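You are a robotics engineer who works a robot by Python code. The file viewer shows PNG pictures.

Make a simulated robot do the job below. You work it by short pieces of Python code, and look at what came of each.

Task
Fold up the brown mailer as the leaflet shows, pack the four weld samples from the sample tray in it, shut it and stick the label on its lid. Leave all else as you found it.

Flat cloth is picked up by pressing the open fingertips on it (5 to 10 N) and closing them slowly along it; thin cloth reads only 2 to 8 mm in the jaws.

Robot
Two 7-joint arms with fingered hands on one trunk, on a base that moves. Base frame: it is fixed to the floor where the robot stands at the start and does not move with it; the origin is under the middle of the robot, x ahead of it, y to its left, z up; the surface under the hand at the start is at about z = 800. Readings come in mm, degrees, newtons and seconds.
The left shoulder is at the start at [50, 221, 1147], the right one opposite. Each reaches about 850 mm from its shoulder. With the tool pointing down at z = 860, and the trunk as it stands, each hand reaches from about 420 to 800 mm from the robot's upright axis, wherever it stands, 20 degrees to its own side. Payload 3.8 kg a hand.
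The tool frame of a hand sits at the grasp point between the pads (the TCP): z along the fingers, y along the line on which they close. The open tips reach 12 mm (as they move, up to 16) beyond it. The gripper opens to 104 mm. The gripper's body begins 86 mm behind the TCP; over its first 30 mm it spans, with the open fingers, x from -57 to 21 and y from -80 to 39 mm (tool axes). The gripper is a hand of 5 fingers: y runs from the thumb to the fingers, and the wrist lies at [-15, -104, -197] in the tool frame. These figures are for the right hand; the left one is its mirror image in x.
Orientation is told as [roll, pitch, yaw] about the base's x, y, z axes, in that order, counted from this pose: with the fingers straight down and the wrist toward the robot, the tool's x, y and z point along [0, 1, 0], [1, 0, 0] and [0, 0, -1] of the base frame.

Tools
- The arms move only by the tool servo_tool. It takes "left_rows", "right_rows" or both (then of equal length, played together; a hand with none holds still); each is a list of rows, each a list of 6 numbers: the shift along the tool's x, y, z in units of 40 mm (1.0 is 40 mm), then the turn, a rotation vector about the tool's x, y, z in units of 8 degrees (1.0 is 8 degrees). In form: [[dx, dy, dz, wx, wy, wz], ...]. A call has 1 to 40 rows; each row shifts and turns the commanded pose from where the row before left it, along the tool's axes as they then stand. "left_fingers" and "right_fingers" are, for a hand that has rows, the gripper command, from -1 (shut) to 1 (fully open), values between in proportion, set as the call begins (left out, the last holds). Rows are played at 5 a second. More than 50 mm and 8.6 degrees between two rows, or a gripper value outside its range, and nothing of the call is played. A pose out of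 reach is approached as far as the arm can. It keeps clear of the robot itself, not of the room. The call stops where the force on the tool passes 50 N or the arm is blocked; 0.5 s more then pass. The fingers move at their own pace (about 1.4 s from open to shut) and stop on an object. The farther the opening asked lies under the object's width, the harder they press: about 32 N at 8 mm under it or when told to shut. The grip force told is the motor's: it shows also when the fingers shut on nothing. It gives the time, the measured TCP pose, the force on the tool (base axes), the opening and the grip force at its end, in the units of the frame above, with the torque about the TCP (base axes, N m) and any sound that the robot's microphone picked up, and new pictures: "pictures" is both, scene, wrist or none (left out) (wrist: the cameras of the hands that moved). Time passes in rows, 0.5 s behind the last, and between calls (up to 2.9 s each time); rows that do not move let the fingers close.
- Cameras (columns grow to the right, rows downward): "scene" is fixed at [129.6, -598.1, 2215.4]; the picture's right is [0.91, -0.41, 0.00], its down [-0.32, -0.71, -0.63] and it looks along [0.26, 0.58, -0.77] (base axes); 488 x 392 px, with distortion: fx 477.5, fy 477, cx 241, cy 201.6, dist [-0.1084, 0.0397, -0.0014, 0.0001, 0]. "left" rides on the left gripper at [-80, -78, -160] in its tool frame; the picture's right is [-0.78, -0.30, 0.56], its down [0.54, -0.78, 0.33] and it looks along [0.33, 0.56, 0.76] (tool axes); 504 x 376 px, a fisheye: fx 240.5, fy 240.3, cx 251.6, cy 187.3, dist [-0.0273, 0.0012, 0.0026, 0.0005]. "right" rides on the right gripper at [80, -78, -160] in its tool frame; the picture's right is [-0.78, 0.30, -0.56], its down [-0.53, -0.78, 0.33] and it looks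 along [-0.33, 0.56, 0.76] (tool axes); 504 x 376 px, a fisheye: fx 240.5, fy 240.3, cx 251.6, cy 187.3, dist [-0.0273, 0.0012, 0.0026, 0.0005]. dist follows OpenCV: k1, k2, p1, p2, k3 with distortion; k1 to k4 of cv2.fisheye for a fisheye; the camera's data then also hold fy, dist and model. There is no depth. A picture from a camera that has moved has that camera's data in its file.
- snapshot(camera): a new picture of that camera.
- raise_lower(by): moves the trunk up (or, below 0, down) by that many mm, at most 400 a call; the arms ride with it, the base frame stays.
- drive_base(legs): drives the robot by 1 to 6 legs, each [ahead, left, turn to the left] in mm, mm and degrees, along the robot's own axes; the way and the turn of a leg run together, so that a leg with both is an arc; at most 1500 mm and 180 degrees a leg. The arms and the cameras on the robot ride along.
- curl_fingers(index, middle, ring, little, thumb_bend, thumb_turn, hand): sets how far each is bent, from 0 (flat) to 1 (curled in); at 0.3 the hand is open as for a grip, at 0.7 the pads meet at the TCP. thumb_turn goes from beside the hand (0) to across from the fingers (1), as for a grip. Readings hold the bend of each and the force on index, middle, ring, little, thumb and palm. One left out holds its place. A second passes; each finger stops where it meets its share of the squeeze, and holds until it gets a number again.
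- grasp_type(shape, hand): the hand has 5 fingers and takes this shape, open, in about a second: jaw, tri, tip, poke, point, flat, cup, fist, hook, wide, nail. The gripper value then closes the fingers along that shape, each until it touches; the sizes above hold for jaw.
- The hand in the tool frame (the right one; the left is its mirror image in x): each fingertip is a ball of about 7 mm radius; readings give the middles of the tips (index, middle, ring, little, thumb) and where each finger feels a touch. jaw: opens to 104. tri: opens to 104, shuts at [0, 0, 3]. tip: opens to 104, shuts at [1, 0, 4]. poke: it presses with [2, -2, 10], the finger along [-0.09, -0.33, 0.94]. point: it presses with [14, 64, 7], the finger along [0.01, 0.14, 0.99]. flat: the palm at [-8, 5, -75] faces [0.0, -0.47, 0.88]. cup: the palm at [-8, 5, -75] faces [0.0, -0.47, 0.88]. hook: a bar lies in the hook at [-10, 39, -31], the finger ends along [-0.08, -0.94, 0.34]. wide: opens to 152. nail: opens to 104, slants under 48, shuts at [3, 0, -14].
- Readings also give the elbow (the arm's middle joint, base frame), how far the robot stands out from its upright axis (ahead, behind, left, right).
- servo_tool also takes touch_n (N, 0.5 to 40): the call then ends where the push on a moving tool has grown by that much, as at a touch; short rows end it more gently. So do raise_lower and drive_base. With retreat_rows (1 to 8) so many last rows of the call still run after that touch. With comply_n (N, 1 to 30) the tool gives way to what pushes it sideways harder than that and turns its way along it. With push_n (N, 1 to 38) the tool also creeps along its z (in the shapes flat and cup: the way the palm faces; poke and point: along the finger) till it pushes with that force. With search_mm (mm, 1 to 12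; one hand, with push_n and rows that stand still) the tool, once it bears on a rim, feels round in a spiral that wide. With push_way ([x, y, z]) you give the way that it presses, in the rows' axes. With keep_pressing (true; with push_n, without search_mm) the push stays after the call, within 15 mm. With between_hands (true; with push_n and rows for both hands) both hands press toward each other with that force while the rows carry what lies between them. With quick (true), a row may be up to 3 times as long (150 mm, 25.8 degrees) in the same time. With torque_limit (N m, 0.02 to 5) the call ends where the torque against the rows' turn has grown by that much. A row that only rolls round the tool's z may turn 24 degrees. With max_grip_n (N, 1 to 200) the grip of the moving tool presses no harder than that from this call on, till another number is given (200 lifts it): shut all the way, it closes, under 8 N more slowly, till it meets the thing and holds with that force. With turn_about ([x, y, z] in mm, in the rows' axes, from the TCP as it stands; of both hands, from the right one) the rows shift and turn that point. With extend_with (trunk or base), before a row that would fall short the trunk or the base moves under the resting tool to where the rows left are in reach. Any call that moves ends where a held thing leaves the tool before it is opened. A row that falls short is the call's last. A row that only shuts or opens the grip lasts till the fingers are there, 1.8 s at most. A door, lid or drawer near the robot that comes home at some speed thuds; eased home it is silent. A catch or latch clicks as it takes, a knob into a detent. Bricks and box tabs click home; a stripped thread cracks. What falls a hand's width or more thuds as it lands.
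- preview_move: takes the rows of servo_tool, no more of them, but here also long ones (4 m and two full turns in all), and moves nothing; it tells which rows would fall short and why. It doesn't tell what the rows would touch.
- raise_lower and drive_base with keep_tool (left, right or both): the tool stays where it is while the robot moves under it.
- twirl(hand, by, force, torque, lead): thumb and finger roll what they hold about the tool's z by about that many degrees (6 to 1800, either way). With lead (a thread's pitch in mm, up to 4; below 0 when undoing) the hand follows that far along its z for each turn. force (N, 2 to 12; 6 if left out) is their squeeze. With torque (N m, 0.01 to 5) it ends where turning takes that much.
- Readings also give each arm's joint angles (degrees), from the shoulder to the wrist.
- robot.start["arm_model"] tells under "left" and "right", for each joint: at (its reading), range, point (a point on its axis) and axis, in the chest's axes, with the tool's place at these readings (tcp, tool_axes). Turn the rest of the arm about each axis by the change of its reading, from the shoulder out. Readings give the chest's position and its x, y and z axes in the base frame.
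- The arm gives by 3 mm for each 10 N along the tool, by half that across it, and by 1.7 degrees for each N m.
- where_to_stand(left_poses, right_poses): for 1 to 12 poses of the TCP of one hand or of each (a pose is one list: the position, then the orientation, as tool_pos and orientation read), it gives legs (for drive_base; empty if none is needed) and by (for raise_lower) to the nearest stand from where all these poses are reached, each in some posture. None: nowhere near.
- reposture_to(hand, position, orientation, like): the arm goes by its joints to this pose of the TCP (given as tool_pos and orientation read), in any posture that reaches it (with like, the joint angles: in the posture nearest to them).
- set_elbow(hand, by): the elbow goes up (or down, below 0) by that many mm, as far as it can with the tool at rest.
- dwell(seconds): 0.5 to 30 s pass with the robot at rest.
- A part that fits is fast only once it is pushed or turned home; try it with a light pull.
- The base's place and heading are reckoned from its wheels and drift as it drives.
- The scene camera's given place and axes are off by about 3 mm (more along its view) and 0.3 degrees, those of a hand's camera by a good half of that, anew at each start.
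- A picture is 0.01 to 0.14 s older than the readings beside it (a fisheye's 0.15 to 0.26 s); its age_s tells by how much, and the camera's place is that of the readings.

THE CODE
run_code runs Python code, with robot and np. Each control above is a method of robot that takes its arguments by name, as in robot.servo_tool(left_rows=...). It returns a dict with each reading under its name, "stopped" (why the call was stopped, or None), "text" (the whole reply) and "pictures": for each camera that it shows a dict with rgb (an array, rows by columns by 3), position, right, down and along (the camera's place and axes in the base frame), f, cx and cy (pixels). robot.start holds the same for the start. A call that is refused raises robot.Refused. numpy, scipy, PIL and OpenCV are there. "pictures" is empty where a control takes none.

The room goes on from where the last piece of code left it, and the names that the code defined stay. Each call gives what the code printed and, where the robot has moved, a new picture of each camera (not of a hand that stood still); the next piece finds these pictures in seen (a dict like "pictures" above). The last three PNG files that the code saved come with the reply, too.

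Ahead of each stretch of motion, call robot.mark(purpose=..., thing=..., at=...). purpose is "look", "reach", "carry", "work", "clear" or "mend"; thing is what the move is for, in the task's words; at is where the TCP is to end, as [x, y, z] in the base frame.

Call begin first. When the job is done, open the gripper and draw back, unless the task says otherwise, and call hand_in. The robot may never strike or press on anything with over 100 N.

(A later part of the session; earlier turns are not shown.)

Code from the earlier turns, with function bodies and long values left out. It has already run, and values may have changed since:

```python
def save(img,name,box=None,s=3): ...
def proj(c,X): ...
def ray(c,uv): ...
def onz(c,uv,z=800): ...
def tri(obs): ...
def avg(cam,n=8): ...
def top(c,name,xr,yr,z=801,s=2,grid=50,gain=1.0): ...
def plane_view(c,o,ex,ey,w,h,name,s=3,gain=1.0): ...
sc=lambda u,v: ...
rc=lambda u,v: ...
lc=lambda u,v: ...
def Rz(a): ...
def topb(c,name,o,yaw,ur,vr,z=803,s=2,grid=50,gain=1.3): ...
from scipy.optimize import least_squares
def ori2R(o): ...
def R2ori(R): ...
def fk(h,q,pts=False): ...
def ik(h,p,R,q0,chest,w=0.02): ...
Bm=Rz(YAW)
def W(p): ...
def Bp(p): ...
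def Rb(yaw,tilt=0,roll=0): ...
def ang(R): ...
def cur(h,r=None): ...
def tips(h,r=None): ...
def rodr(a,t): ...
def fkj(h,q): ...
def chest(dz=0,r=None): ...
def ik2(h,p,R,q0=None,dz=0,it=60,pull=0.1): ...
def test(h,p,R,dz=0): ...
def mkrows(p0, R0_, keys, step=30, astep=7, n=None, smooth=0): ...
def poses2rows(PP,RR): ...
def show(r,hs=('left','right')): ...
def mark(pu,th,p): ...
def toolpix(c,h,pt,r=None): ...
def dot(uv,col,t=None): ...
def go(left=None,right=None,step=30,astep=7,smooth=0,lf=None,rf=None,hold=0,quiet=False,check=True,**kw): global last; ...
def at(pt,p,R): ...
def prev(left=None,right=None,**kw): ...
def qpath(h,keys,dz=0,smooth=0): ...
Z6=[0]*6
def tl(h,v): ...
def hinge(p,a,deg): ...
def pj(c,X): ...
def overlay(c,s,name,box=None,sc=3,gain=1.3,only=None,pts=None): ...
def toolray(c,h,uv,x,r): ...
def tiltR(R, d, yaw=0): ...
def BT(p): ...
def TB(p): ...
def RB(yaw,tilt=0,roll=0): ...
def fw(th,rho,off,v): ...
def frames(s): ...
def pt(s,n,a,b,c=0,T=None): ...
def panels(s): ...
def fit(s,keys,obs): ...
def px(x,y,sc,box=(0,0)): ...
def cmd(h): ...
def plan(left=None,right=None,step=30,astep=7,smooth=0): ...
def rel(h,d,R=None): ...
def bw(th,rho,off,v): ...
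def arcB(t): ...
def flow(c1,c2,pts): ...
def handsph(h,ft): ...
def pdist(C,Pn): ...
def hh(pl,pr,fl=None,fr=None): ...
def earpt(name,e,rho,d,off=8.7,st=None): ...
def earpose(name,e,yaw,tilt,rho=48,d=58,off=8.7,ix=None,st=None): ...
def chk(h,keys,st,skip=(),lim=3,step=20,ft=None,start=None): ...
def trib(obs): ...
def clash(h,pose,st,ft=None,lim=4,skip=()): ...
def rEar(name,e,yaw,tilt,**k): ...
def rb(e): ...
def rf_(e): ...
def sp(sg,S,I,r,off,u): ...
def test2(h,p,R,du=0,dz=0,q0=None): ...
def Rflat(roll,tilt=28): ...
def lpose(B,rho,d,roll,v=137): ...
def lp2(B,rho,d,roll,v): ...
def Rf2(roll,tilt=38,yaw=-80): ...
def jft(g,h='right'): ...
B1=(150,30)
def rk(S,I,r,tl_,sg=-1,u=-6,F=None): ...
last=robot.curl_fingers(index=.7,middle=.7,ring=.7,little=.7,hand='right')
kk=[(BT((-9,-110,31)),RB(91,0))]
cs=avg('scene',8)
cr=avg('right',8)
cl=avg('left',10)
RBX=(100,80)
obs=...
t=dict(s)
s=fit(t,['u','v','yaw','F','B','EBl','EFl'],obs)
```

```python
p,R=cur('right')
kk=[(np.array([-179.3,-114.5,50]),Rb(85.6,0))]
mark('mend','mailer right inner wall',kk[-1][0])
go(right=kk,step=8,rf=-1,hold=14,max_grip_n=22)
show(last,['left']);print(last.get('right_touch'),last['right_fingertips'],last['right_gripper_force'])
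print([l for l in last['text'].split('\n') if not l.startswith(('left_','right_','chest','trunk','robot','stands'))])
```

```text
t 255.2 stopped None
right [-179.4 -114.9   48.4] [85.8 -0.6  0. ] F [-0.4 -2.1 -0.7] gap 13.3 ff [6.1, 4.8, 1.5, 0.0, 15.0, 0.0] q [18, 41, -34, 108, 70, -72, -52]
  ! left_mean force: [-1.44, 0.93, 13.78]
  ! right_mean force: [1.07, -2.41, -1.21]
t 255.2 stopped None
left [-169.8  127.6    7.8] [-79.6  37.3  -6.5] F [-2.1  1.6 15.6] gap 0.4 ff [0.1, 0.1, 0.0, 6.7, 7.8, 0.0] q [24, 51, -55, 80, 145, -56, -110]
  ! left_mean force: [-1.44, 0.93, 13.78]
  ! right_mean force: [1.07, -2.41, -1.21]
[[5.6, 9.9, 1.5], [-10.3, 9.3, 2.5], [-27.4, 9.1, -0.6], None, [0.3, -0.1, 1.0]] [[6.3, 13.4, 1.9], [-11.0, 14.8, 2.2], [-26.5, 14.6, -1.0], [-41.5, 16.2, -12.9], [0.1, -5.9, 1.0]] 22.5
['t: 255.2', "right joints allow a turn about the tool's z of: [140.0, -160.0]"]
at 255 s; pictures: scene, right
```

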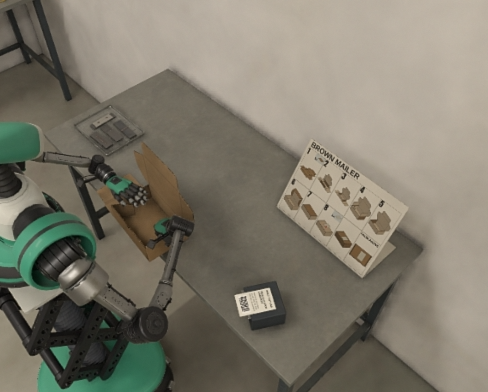

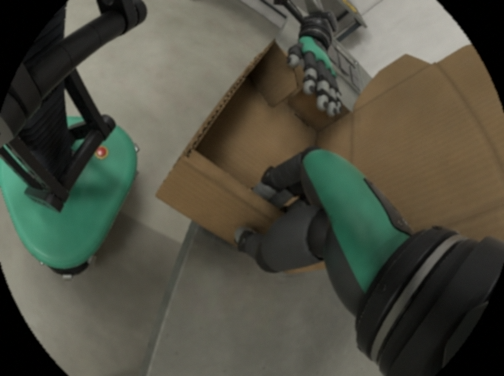

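```python
def extra(r): return [l for l in r['text'].split('\n') if not l.startswith(('left_','right_','chest','trunk','robot','stands','t:','right joints','left joints'))]
kk=[rel('right',(0,0,-22))]
mark('work','mailer right inner wall',kk[-1][0])
go(right=kk,step=3,touch_n=28,hold=2)
show(last,['left']);print(last.get('right_touch'),last['right_fingertips'],last['right_gripper_force'],extra(last))
cr=avg('right',4);overlay(cr,s,'c.png',box=(150,110,290,240),sc=7.5,only=['Sr','str','Ir','F'])
```

```text
t 257.6 stopped stopped in row 10 (right hand): the force on the tool changed by as much as was asked; the commanded pose now lies on the row's line, as far along as the tool got
right [-177.3 -116.    42.8] [86.2  0.1 -0.8] F [-1.9 -4.3  4.9] gap 13.3 ff [7.5, 5.1, 2.3, 0.0, 19.1, 0.1] q [17, 41, -34, 108, 70, -71, -54]
  ! left_mean force: [0.84, -0.35, 12.53]
  ! right_mean force: [-0.07, -9.72, 28.28]
t 257.6 stopped stopped in row 10 (right hand): the force on the tool changed by as much as was asked; the commanded pose now lies on the row's line, as far along as the tool got
left [-170.   128.8    4.8] [-79.6  37.   -6.7] F [-0.6  1.6 13.7] gap 0.4 ff [0.0, 0.1, 0.1, 5.3, 7.7, 0.0] q [24, 51, -55, 80, 145, -56, -110]
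  ! left_mean force: [0.84, -0.35, 12.53]
  ! right_mean force: [-0.07, -9.72, 28.28]
[[6.0, 8.6, 2.0], [-11.0, 9.0, 3.1], [-26.9, 8.6, 0.1], None, [0.2, 0.0, 1.5]] [[5.1, 14.1, 2.4], [-11.0, 14.8, 2.2], [-27.0, 14.2, -0.2], [-41.5, 16.2, -12.9], [0.1, -5.9, 1.0]] 21.9 ["stopped in row 10 (right hand): the force on the tool changed by as much as was asked; the commanded pose now lies on the row's line, as far along as the tool got"]
at 258 s; pictures: scene, right, c.png
```

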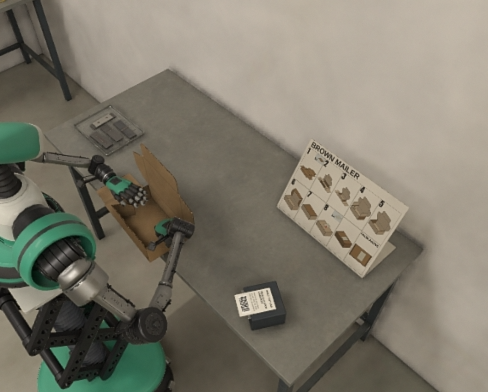

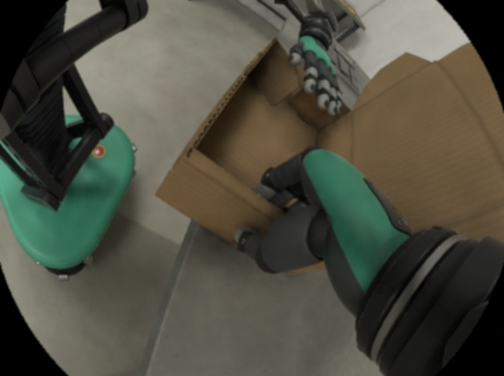

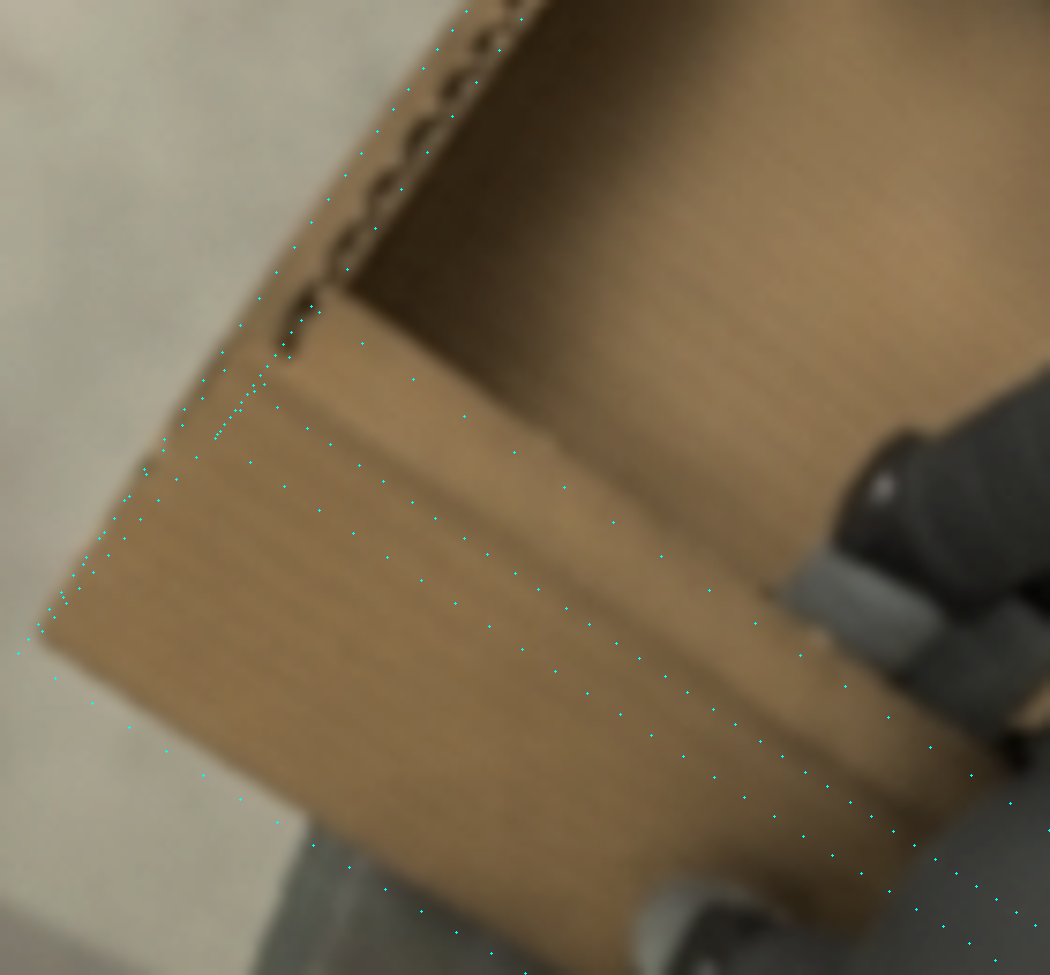

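```python
p,R=cur('right')
kk=[(p+[0,2.5,0],Rb(85.6,0))]
mark('work','mailer right inner wall',kk[-1][0])
go(right=kk,step=6,rf=-0.55,hold=4)
show(last,['left']);print(last.get('right_touch'),last['right_fingertips'],last['right_gripper_force'],extra(last))
cr=avg('right',4);overlay(cr,None,'c.png',box=(150,110,290,240),sc=7.5)
```

```text
t 259.2 stopped None
right [-177.  -114.2   42.7] [85.5 -0.1  0.2] F [1.2 1.5 1.1] gap 24.5 ff [0.2, 0.7, 0.8, 0.0, 0.1, 0.1] q [18, 40, -35, 107, 70, -71, -52]
  ! left_mean force: [-2.02, 0.15, 14.21]
  ! right_mean force: [-0.4, -0.44, 1.43]
t 259.2 stopped None
left [-169.6  129.     5.3] [-79.4  37.3  -6.7] F [-1.7  1.1 15.5] gap 0.4 ff [0.0, 0.1, 0.0, 8.4, 7.3, 0.1] q [24, 51, -55, 80, 145, -56, -110]
  ! left_mean force: [-2.02, 0.15, 14.21]
  ! right_mean force: [-0.4, -0.44, 1.43]
[None, [-10.8, 14.5, 4.6], [-27.0, 13.3, 1.2], None, None] [[5.7, 20.8, 4.3], [-10.9, 19.6, 3.5], [-27.1, 19.2, 0.1], [-42.7, 19.8, -12.6], [-0.4, -12.0, 2.6]] 0.1 []
at 259 s; pictures: scene, right, c.png
```

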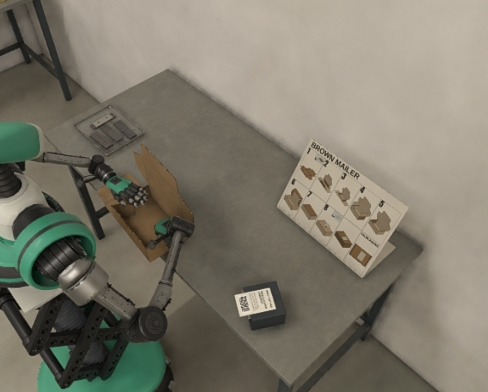

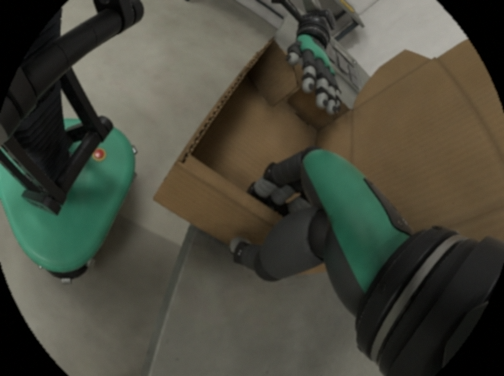

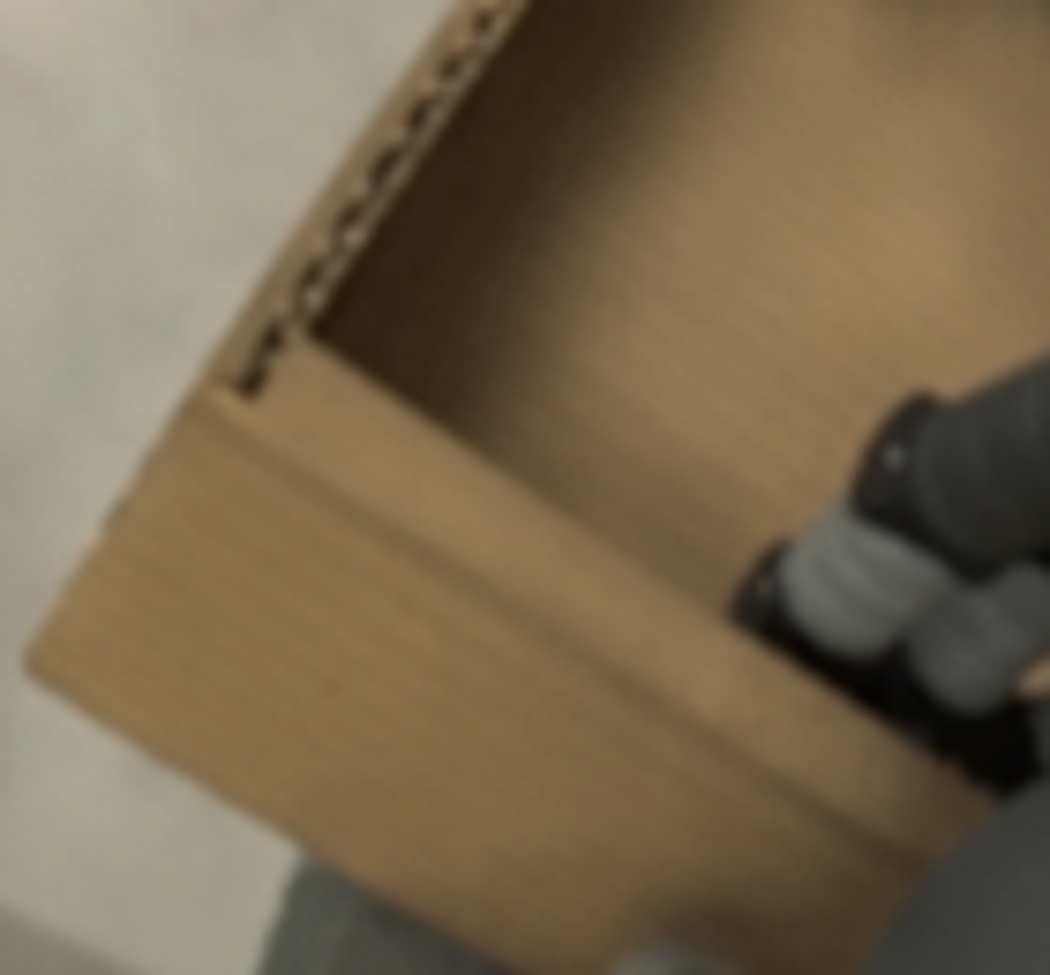

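```python
def ray(c,uv):
    f=lambda d:pj(c,Bp(c['position'])+100*(a0+d[0]*e1+d[1]*e2))-uv
    a0=Bm.T@np.array(c['along']);e1=Bm.T@np.array(c['right']);e2=Bm.T@np.array(c['down'])
    d=least_squares(f,[0,0.]).x;v=a0+d[0]*e1+d[1]*e2;return Bp(c['position']),v/np.linalg.norm(v)
def hitz(c,uv,z):
    o,d=ray(c,uv);return o+d*(z-o[2])/d[2]
CB=(150,110)
print('cam',TB(Bp(cr['position'])).round(1))
for n,pts,z in (('bottom',[(28,668),(160,755),(300,852),(480,970)],1.5),('band',[(215,415),(400,525),(700,722),(900,848)],79),('silh',[(315,335),(480,440),(720,605),(930,748)],80),('frontwall top',[(250,392),(300,310),(385,170),(485,20)],80)):
    print(n,[TB(hitz(cr,px(x,y,7.5,CB),z)).round(1)[:2].tolist() for x,y in pts])
cl=avg('left',6);overlay(cl,s,'b.png',sc=2.2);overlay(cr,s,'c.png',sc=2.2)
```

```text
cam [ -83.5 -198.3  202.2]
bottom [[-80.3, -122.0], [-61.4, -122.2], [-41.0, -123.4], [-14.1, -124.9]]
band [[-79.5, -125.1], [-62.1, -124.1], [-31.5, -124.0], [-8.9, -123.8]]
silh [[-76.1, -114.2], [-59.7, -113.5], [-34.2, -113.6], [-9.6, -113.6]]
frontwall top [[-78.1, -122.2], [-78.3, -113.0], [-78.9, -95.5], [-79.3, -73.0]]
at 260 s; pictures: b.png, c.png
```

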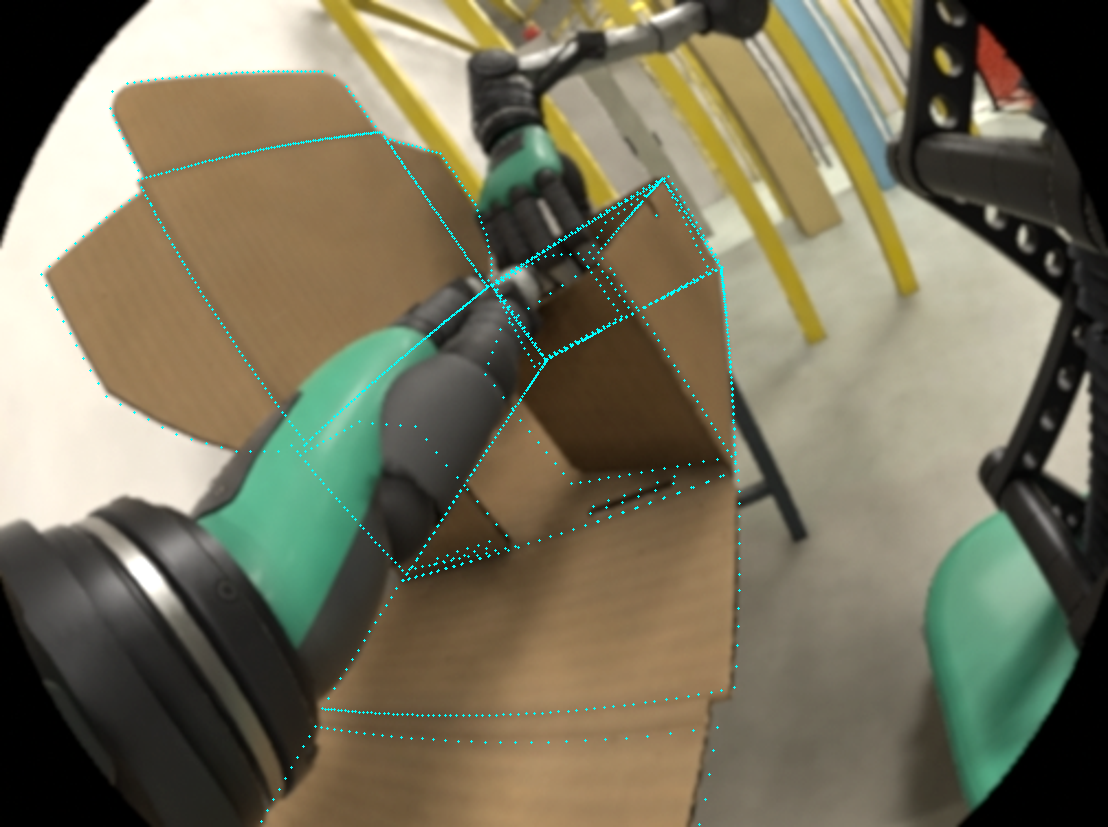

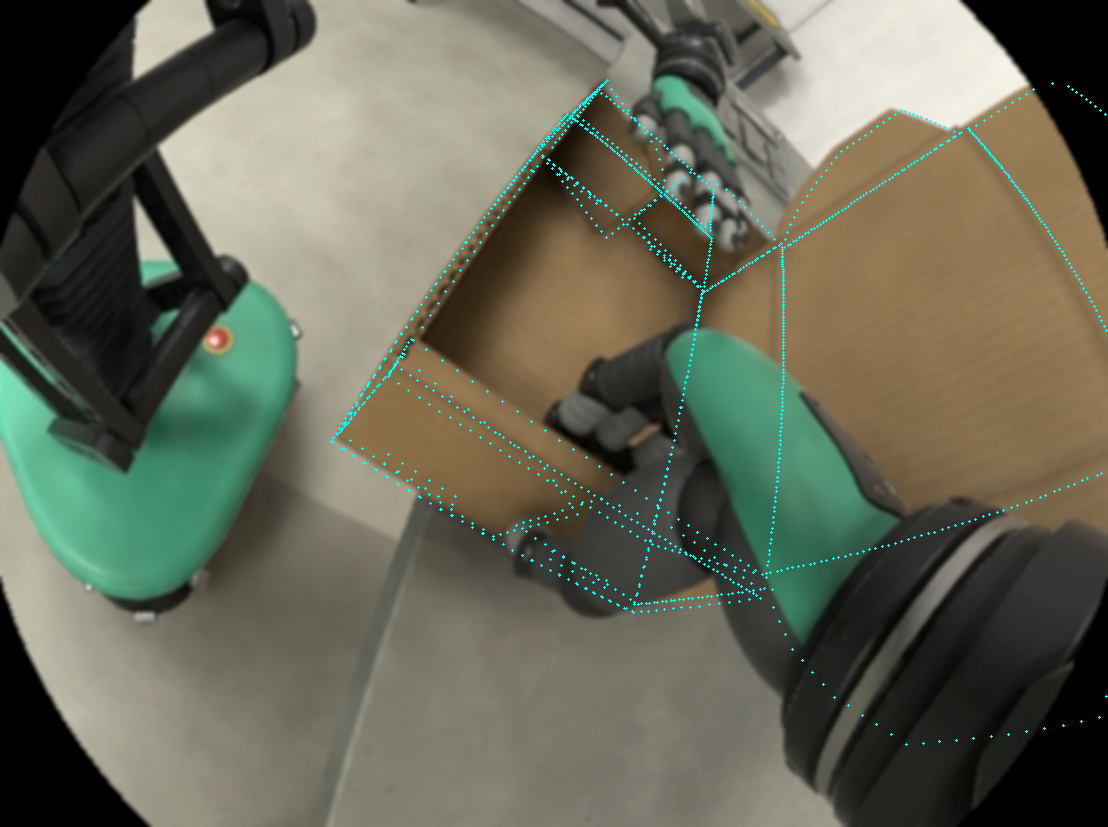

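```python
mark('work','mailer right side wall',cur('right')[0])
last=robot.servo_tool(right_rows=[Z6]*8,right_fingers=-1,max_grip_n=18);show(last)
print(last.get('right_touch'),last['right_fingertips'],last['right_gripper_force'],extra(last))
cl=avg('left',10);overlay(cl,s,'a.png',box=(255,60,325,130),sc=14,gain=1.6,only=['Sr','str','Ir','F'])
```

```text
t 262.7 stopped None
left [-170.5  129.3    6.1] [-79.4  37.2  -6.8] F [-1.8 -0.  14.5] gap 0.4 ff [0.0, 0.1, 0.1, 5.6, 8.3, 0.0] q [24, 51, -55, 80, 145, -56, -109]
right [-177.9 -115.2   41.9] [85.6 -0.2  0.4] F [-0.6 -3.4  0.1] gap 12.1 ff [5.6, 2.4, 1.7, 0.6, 13.6, 0.0] q [18, 40, -35, 107, 70, -71, -52]
  ! left_mean force: [-1.36, 0.36, 13.48]
  ! right_mean force: [0.42, -1.6, 0.26]
[[6.3, 7.8, 2.6], [-11.2, 7.8, 2.8], [-26.7, 6.9, 0.6], [-42.1, 7.4, -12.1], [-0.4, -0.9, 2.5]] [[5.9, 13.2, 2.7], [-10.4, 14.2, 3.3], [-27.5, 14.0, -0.4], [-42.0, 14.0, -12.3], [0.1, -6.3, 1.2]] 18.1 []
at 263 s; pictures: scene, right, a.png
```

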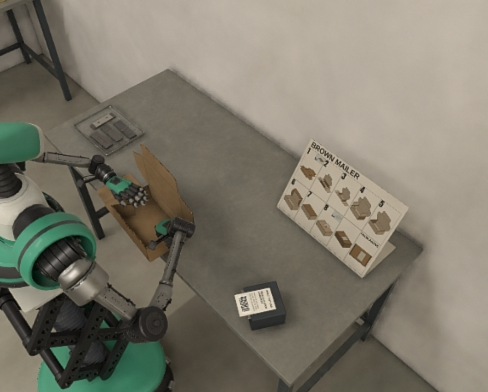

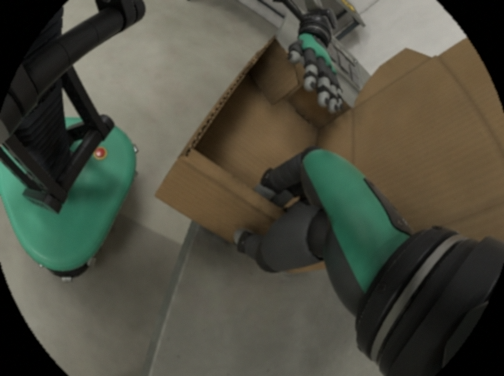

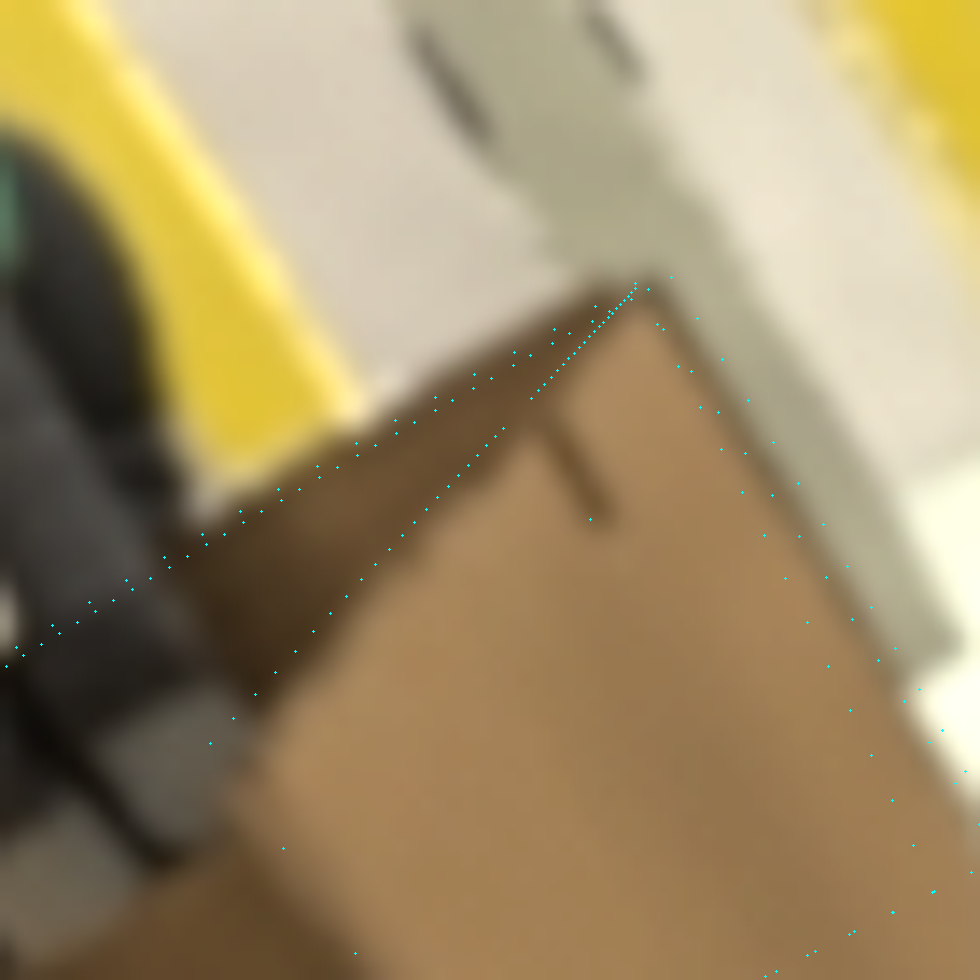

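```python
p,R=cur('right');print(TB(p).round(1),last['right_bend'])
R30=Rb(85.6,0,-30)
LT=np.array([-42,8,-12.])
yv=R[:,1]
tgt=p+R@np.array([-26,8-2.5,0]);tgt[2]=93
k=at(LT,tgt,R30)
for n,f in zip('imrlt',last['right_fingertips']): print(n,TB(k[0]+k[1]@np.array(f)).round(1))
print(TB(k[0]).round(1));prev(right=[k]);qpath('right',[k])
print(clash('right',k,dict(s,Ir=180),skip=('Ir','Sr','str','EFr','EBr')))
```

```text
[  -4.7 -123.7   41.9] [0.66, 0.66, 0.66, 0.67, 0.68, 1.0]
i [ -12.9 -113.    56.3]
m [   1.5 -111.9   63.9]
r [  14.5 -112.    75.7]
l [  21.1 -112.    93.3]
t [  -8.5 -132.5   60.5]
[  -9.1 -126.2   61.6]
5 rows: every row is in reach
[-178. -115.   42.] [85.6 -0.2  0.4] e0 [ 17.  40. -34. 107.  70. -72. -53.] d417
[-179. -116.   46.] [85.6 -0.2 -5.7] e0 [ 14.  42. -33. 112.  66. -68. -53.] d396
[-180. -116.   50.] [ 85.6  -0.1 -11.8] e0 [ 10.  44. -32. 117.  62. -63. -54.] d377
[-181. -117.   54.] [ 85.6  -0.1 -17.8] e0 [  6.  46. -31. 121.  57. -58. -54.] d359
[-182. -117.   58.] [ 85.6  -0.  -23.9] e0 [  2.  48. -30. 124.  51. -52. -54.] d343
[-182. -117.   62.] [ 85.6  -0.  -30. ] e0 [ -2.  49. -30. 127.  45. -47. -53.] d330
[]
at 263 s; pictures: scene
```

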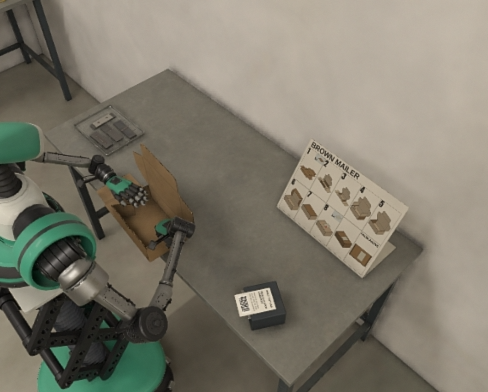

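```python
mark('mend','mailer right inner wall',k[0])
last=robot.curl_fingers(index=.59,middle=.57,ring=.55,little=.55,hand='right');show(last,['right']);print(last['right_fingertips'])
go(right=[k],step=8,astep=6)
print(last['right_fingertips'],last.get('right_touch'))
last=robot.curl_fingers(little=.7,hand='right');show(last);print(last['right_fingertips'],last.get('right_touch'),np.round([TB(x) for x in tips('right')],1),extra(last))
cl=avg('left',6);overlay(cl,s,'a.png',box=(220,50,325,155),sc=9,gain=1.6,only=['Sr','str','Ir','F'])
cr=avg('right',4);overlay(cr,None,'c.png',box=(130,90,370,310),sc=4.5)
```

```text
t 264.0 stopped None
right [-178.1 -114.1   41.5] [85.4 -0.1  0.1] F [ 0.1 -2.   0.5] gap 21.4 ff [0.7, 0.0, 0.0, 0.0, 2.1, 0.0] q [18, 40, -35, 107, 70, -71, -52]
  ! left_mean force: [-0.58, 0.53, 13.95]
  ! right_mean force: [0.1, -1.64, -0.09]
[[5.7, 26.7, 1.8], [-10.7, 31.1, 3.6], [-27.5, 27.4, 0.2], [-41.4, 27.7, -11.4], [-0.1, -9.5, 2.1]]
t 266.5 stopped None
right [-182.9 -116.9   61.9] [ 85.8   0.2 -29.7] F [0.9 0.2 1.1] gap 18.6 ff [2.0, 0.0, 0.0, 0.0, 0.6, 0.0] q [-1, 50, -31, 127, 46, -46, -53]
[[6.0, 26.5, 3.9], [-10.5, 25.1, 3.7], [-27.5, 27.4, 0.2], [-41.4, 27.7, -11.4], [0.8, -7.2, 1.1]] [[6.5, 21.4, 5.3], None, None, None, [-0.6, 0.9, 1.6]]
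t 267.8 stopped None
left [-168.   128.8    6. ] [-80.   37.1  -5.8] F [ 0.5 -0.3  8.4] gap 0.4 ff [0.0, 0.1, 0.0, 5.4, 3.4, 0.1] q [24, 52, -55, 80, 144, -56, -110]
right [-182.8 -117.    61.7] [ 85.8   0.1 -29.6] F [0.8 1.  1.6] gap 18.4 ff [2.1, 0.0, 0.0, 0.1, 0.8, 0.0] q [-1, 50, -31, 127, 46, -46, -53]
  ! left_mean force: [0.25, 0.72, 13.3]
  ! right_mean force: [0.02, 1.19, 0.88]
[[6.0, 26.5, 3.9], [-10.5, 25.1, 3.7], [-27.5, 27.4, 0.2], [-43.6, 12.0, -12.1], [0.8, -7.2, 1.1]] [[6.7, 20.3, 5.7], None, None, None, [-0.2, -0.3, 1.2]] [[ -13.   -99.3   55.4]
 [   1.2 -100.6   63.7]
 [  14.3  -98.2   75.2]
 [  22.4 -113.5   93.8]
 [  -9.5 -133.    60.3]] []
at 268 s; pictures: scene, right, a.png, c.png
```

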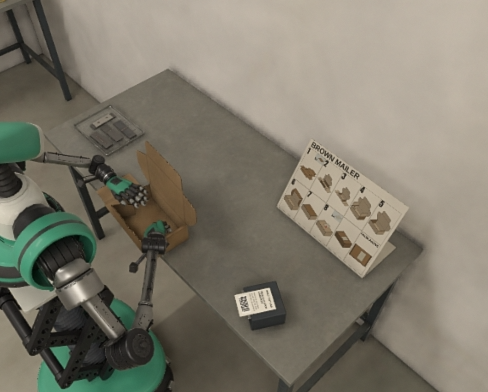

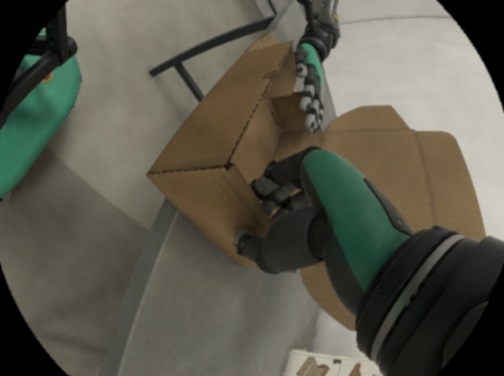

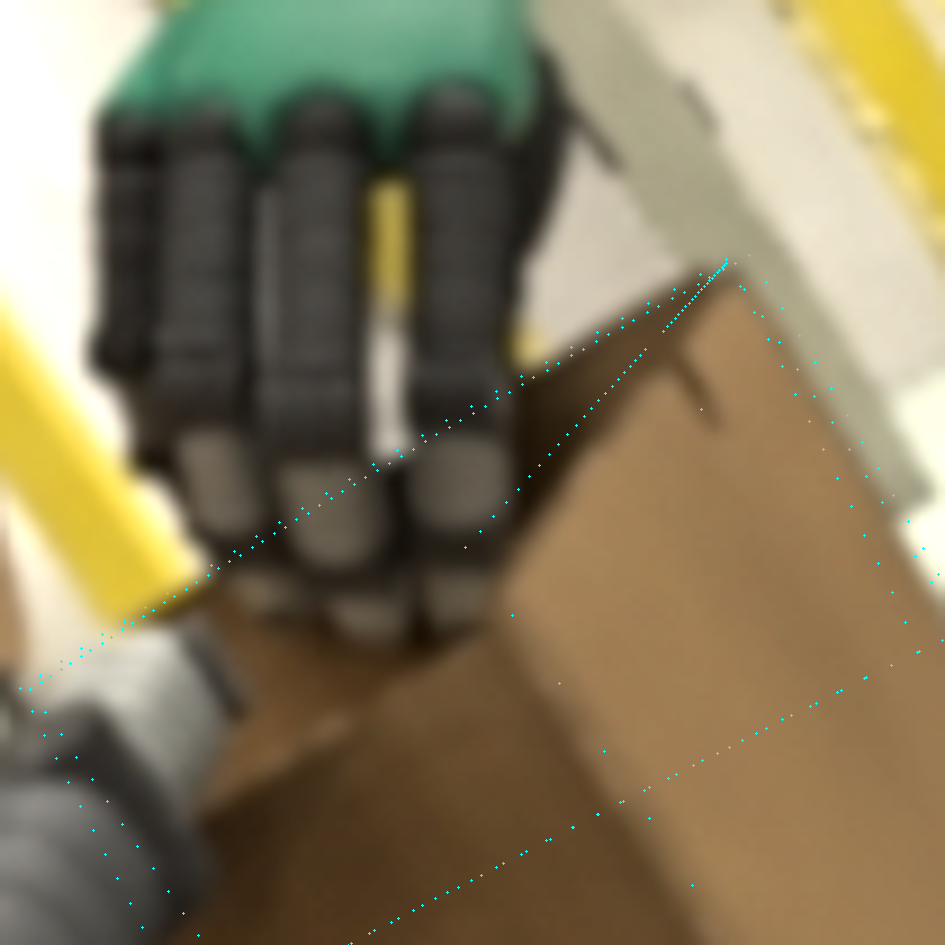

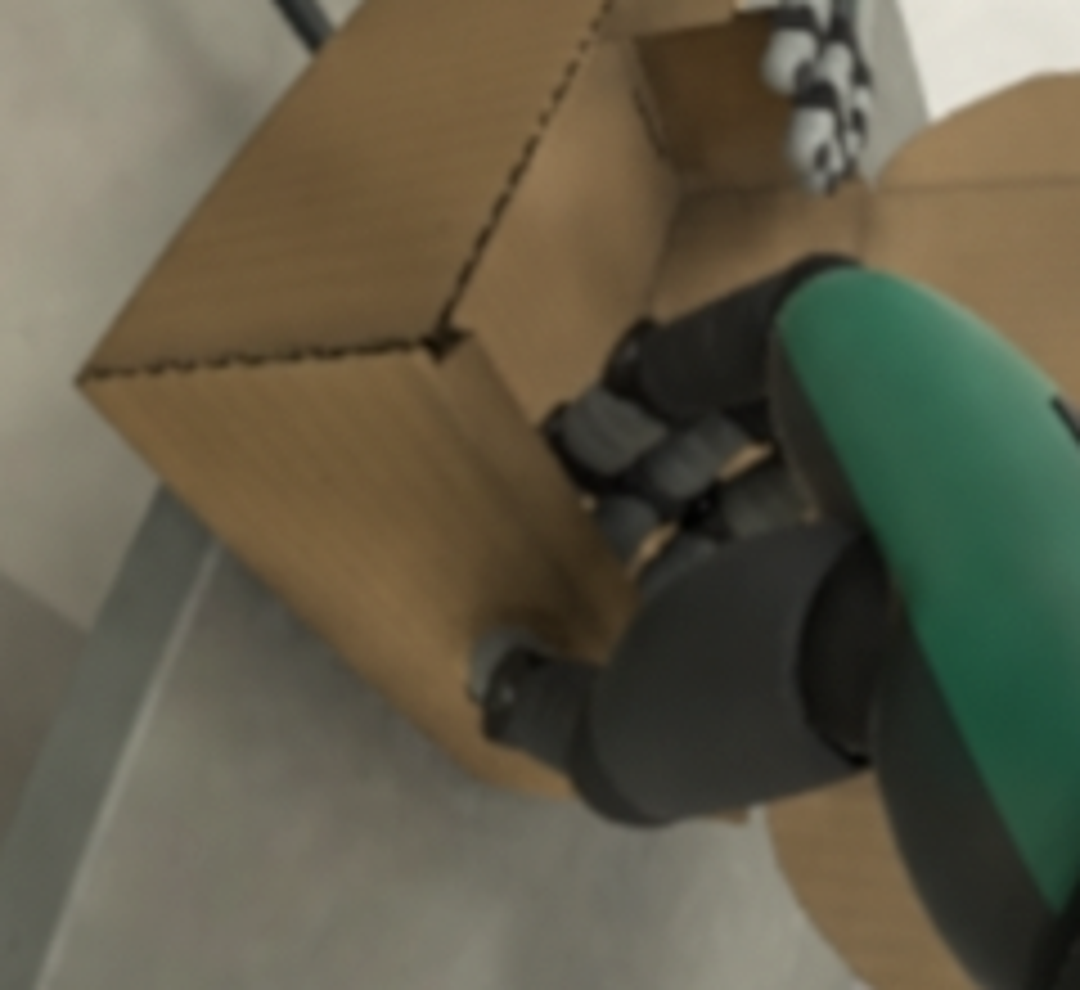

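```python
last=robot.curl_fingers(little=.745,index=.63,middle=.62,hand='right');print(np.round([TB(x) for x in tips('right')],1),last['right_finger forces'],extra(last))
mark('work','mailer right inner wall',cur('right')[0]-[0,0,6])
last=robot.servo_tool(right_rows=[Z6]*7,push_n=10,push_way=tl('right',(0,0,-1)));show(last);print(np.round([TB(x) for x in tips('right')],1),extra(last))
def touches(h): 
    p,R=cur(h);return [None if x is None else TB(p+R@np.array(x)).round(1).tolist() for x in last.get(h+'_touch',[])]
print(touches('right'))
cr=avg('right',4);overlay(cr,None,'c.png',box=(130,90,370,310),sc=4.5)
```

```text
[[ -14.5 -103.    54.2]
 [   1.4 -105.7   63.5]
 [  13.8  -97.7   75.1]
 [  15.8 -124.    95.5]
 [  -8.2 -132.4   61.2]] [1.4, 1.7, 0.1, 0.0, 0.8, 0.1] []
t 271.4 stopped None
left [-169.6  128.4    5.7] [-79.5  37.1  -6.5] F [-0.5 -1.1 12.3] gap 0.4 ff [0.1, 0.0, 0.0, 6.0, 6.8, 0.0] q [24, 51, -55, 80, 144, -56, -109]
right [-182.7 -116.9   51.3] [ 85.7   0.4 -30.2] F [-1.3 -0.2  8.3] gap 10.0 ff [2.0, 0.3, 0.0, 6.1, 0.4, 0.0] q [-2, 50, -32, 126, 45, -44, -54]
  ! left_mean force: [0.13, 0.01, 14.55]
  ! right_mean force: [-0.72, 1.37, 4.4]
[[ -12.3 -108.7   42.5]
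 [   2.3 -108.    53.2]
 [  14.3  -98.2   65.2]
 [  16.4 -126.    85.4]
 [  -8.3 -131.8   50.7]] []
[[-13.3, -114.0, 42.4], None, None, [16.6, -121.9, 81.1], [-8.5, -123.4, 50.3]]
at 271 s; pictures: scene, right, c.png
```

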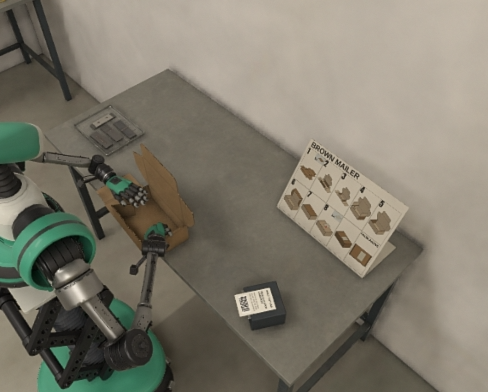

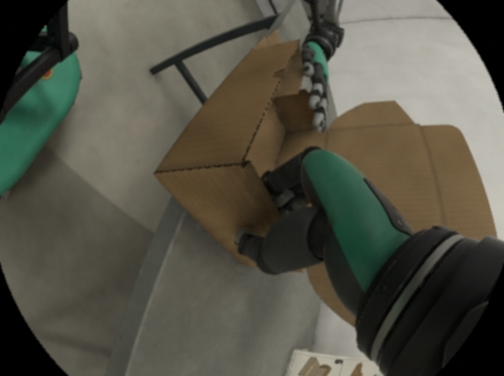

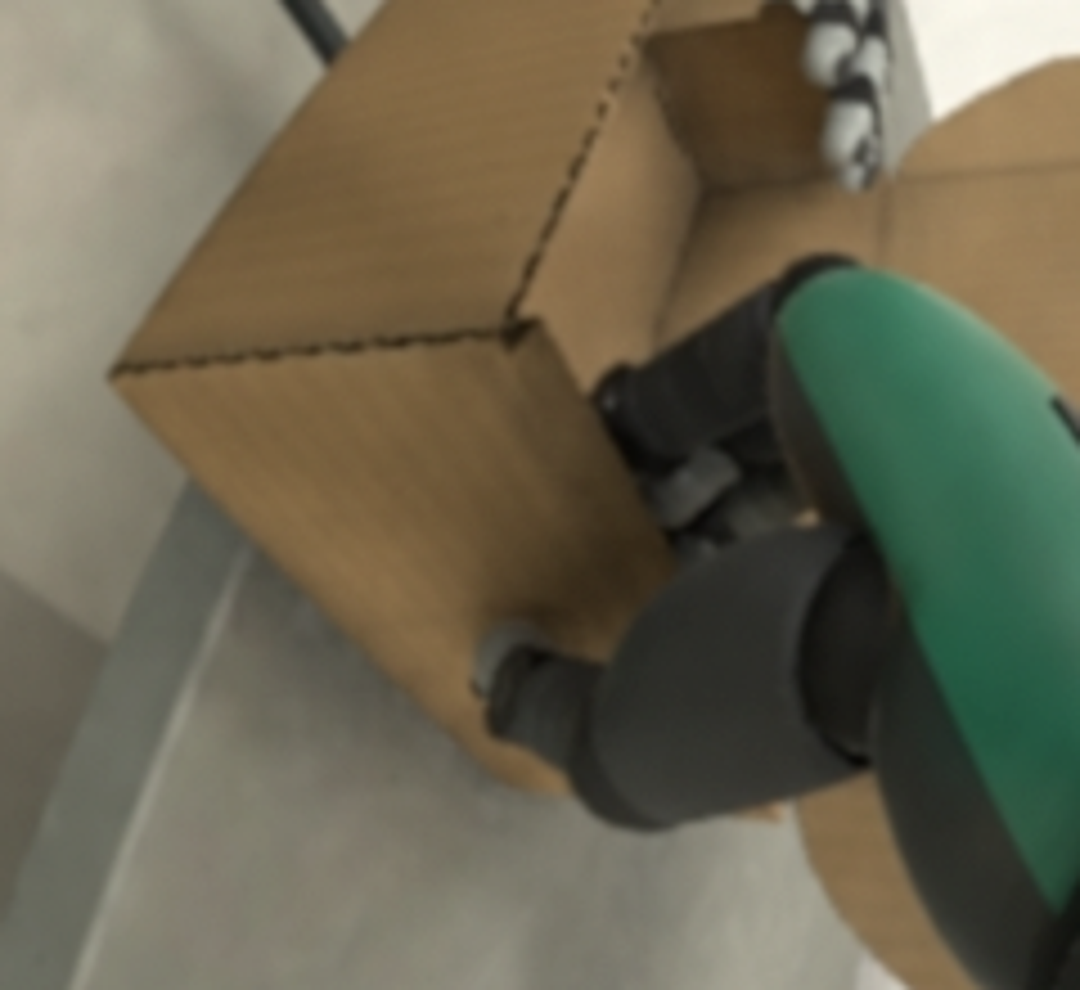

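```python
p,R=cur('right')
mark('mend','mailer right inner wall',p)
go(right=[(p+[0,0,7],R)],step=7)
last=robot.curl_fingers(little=.712,hand='right');print(np.round([TB(x) for x in tips('right')],1),last['right_finger forces'],last['right_bend'],extra(last))
```

```text
t 272.2 stopped stopped in row 2 (right hand): the held thing left the tool; the commanded pose is now the measured one
right [-183.4 -116.9   52.3] [ 85.6   0.3 -30.4] F [0.3 1.1 1.5] gap 10.0 ff [1.9, 0.6, 0.0, 1.0, 0.5, 0.0] q [-2, 50, -32, 126, 44, -44, -53]
[[ -11.5 -108.7   42.6]
 [   3.9 -110.3   55.9]
 [  15.3 -100.    67.6]
 [  18.9 -123.3   88.7]
 [  -7.9 -132.6   52.3]] [1.6, 2.8, 0.1, 7.0, 0.2, 0.0] [0.59, 0.62, 0.55, 0.73, 0.77, 1.0] []
at 274 s; pictures: scene
```

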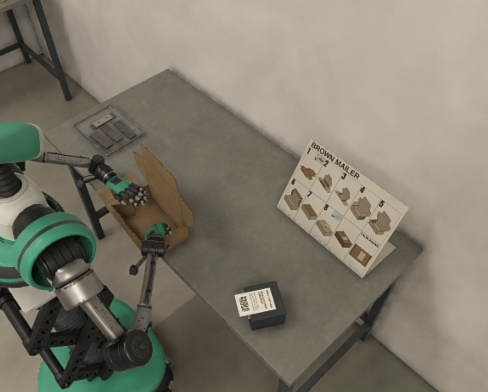

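```python
print(touches('right'))
p,R=cur('right')
go(right=[(p+[0,0,5],R)],step=5,hold=2)
print(np.round([TB(x) for x in tips('right')],1),last['right_bend'],touches('right'),extra(last))
cl=avg('left',6);overlay(cl,s,'a.png',box=(220,50,325,155),sc=9,gain=1.6,only=['Sr','str','Ir','F'])
cr=avg('right',6);overlay(cr,None,'c.png',box=(210,130,290,210),sc=12,gain=1.6)
```

```text
[[-12.0, -115.5, 43.1], [3.4, -115.7, 56.3], None, [21.0, -122.3, 81.2], None]
t 274.8 stopped None
right [-181.3 -117.6   57.3] [ 85.7   0.2 -30.5] F [ 0.4  3.4 -0.3] gap 9.6 ff [2.0, 0.6, 0.0, 2.0, 0.4, 0.0] q [-1, 51, -31, 126, 45, -44, -53]
  ! left_mean force: [-0.26, -0.02, 13.87]
  ! right_mean force: [-1.26, 2.13, -0.24]
[[ -11.6 -109.7   47.9]
 [   4.4 -109.1   59.6]
 [  15.7  -98.7   71.2]
 [  22.1 -117.    89.6]
 [  -7.4 -131.5   56.2]] [0.59, 0.62, 0.55, 0.71, 0.77, 1.0] [[-10.7, -115.7, 47.3], [4.0, -115.5, 58.8], None, [21.7, -116.1, 82.7], [-7.8, -123.5, 56.2]] []
at 275 s; pictures: scene, right, a.png, c.png
```

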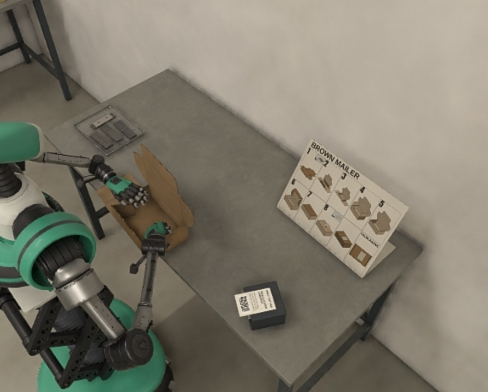

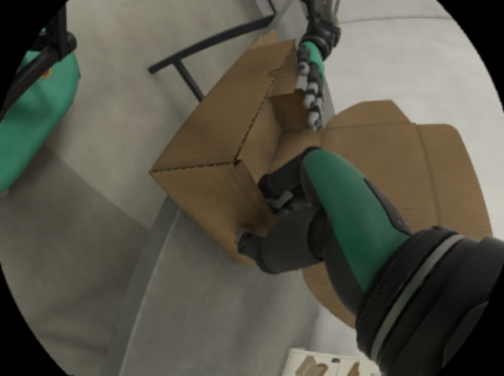

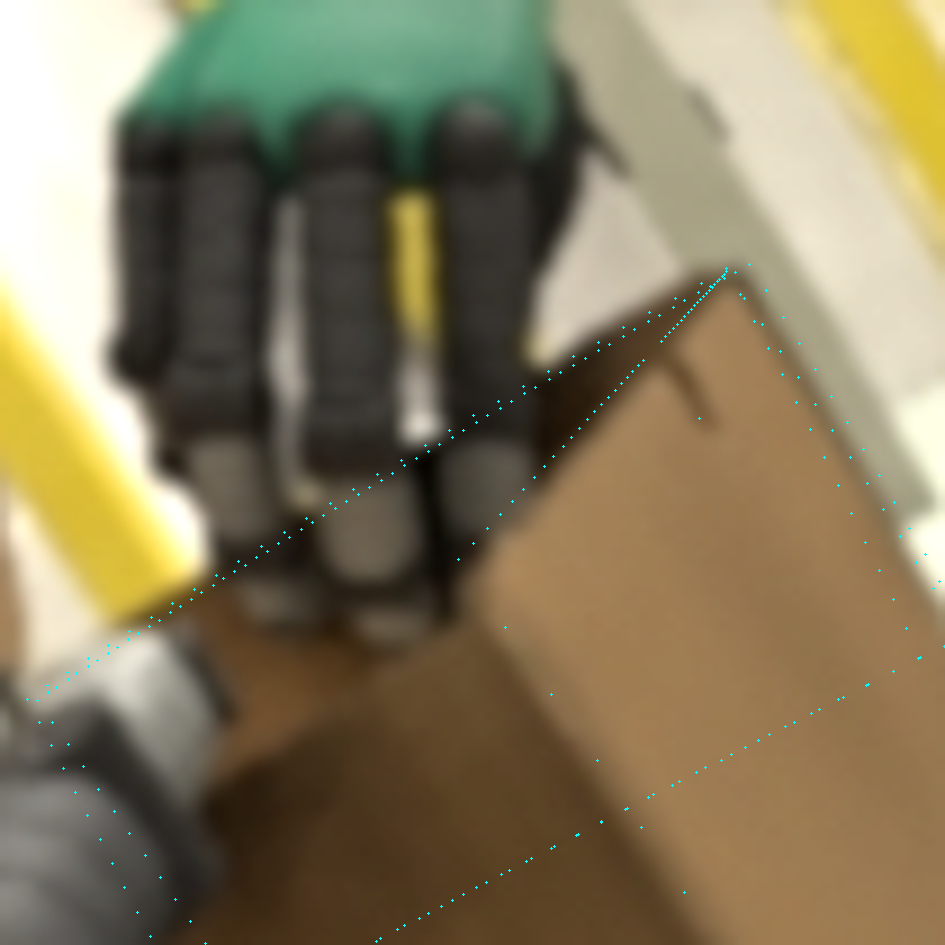

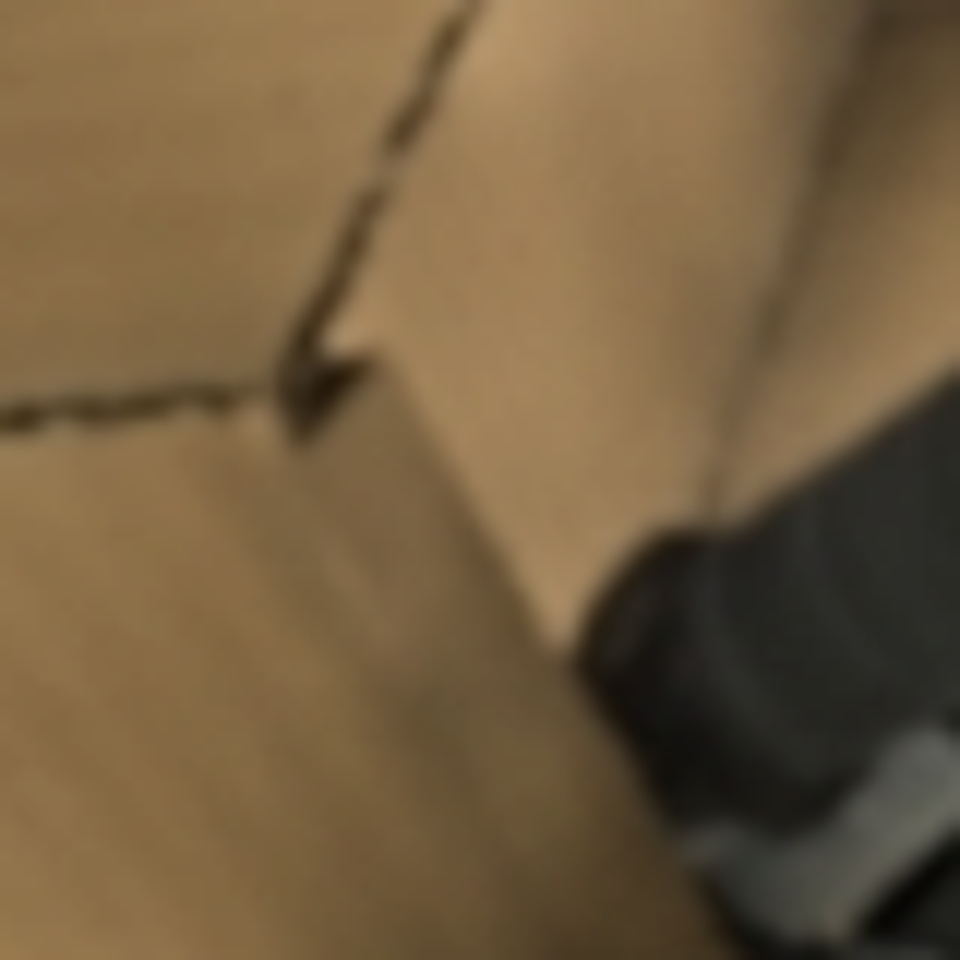

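```python
mark('work','mailer right inner wall',cur('right')[0]-[0,0,4])
last=robot.servo_tool(right_rows=[Z6]*10,push_n=16,push_way=tl('right',(0,0,-1)));show(last);print(np.round([TB(x) for x in tips('right')],1),touches('right'),extra(last))
cl=avg('left',6);overlay(cl,s,'a.png',box=(220,50,325,155),sc=9,gain=1.6,only=['Sr','str','Ir','F'])
cr=avg('right',6);overlay(cr,None,'c.png',box=(210,130,290,210),sc=12,gain=1.6)
```

```text
t 277.4 stopped None
left [-168.8  128.3    8.2] [-80.   37.2  -5.5] F [ 2.2  0.2 13.3] gap 0.4 ff [0.0, 0.0, 0.1, 12.6, 0.5, 0.0] q [23, 51, -54, 80, 144, -56, -109]
right [-181.1 -116.5   53.3] [ 85.9   0.8 -31.8] F [-1.7  1.6 17. ] gap 9.2 ff [1.7, 0.1, 0.0, 13.6, 1.4, 0.0] q [-2, 50, -32, 126, 44, -42, -54]
  ! left_mean force: [1.66, 0.44, 15.25]
  ! right_mean force: [-2.26, 1.78, 13.33]
[[ -11.2 -109.4   43.9]
 [   4.3 -108.    56.1]
 [  15.4  -97.7   68. ]
 [  23.6 -117.4   88.8]
 [  -6.  -131.2   53.1]] [[-11.8, -115.0, 44.0], None, None, [23.4, -116.9, 81.5], [-6.1, -125.2, 52.8]] []
at 277 s; pictures: scene, right, left, a.png, c.png
```

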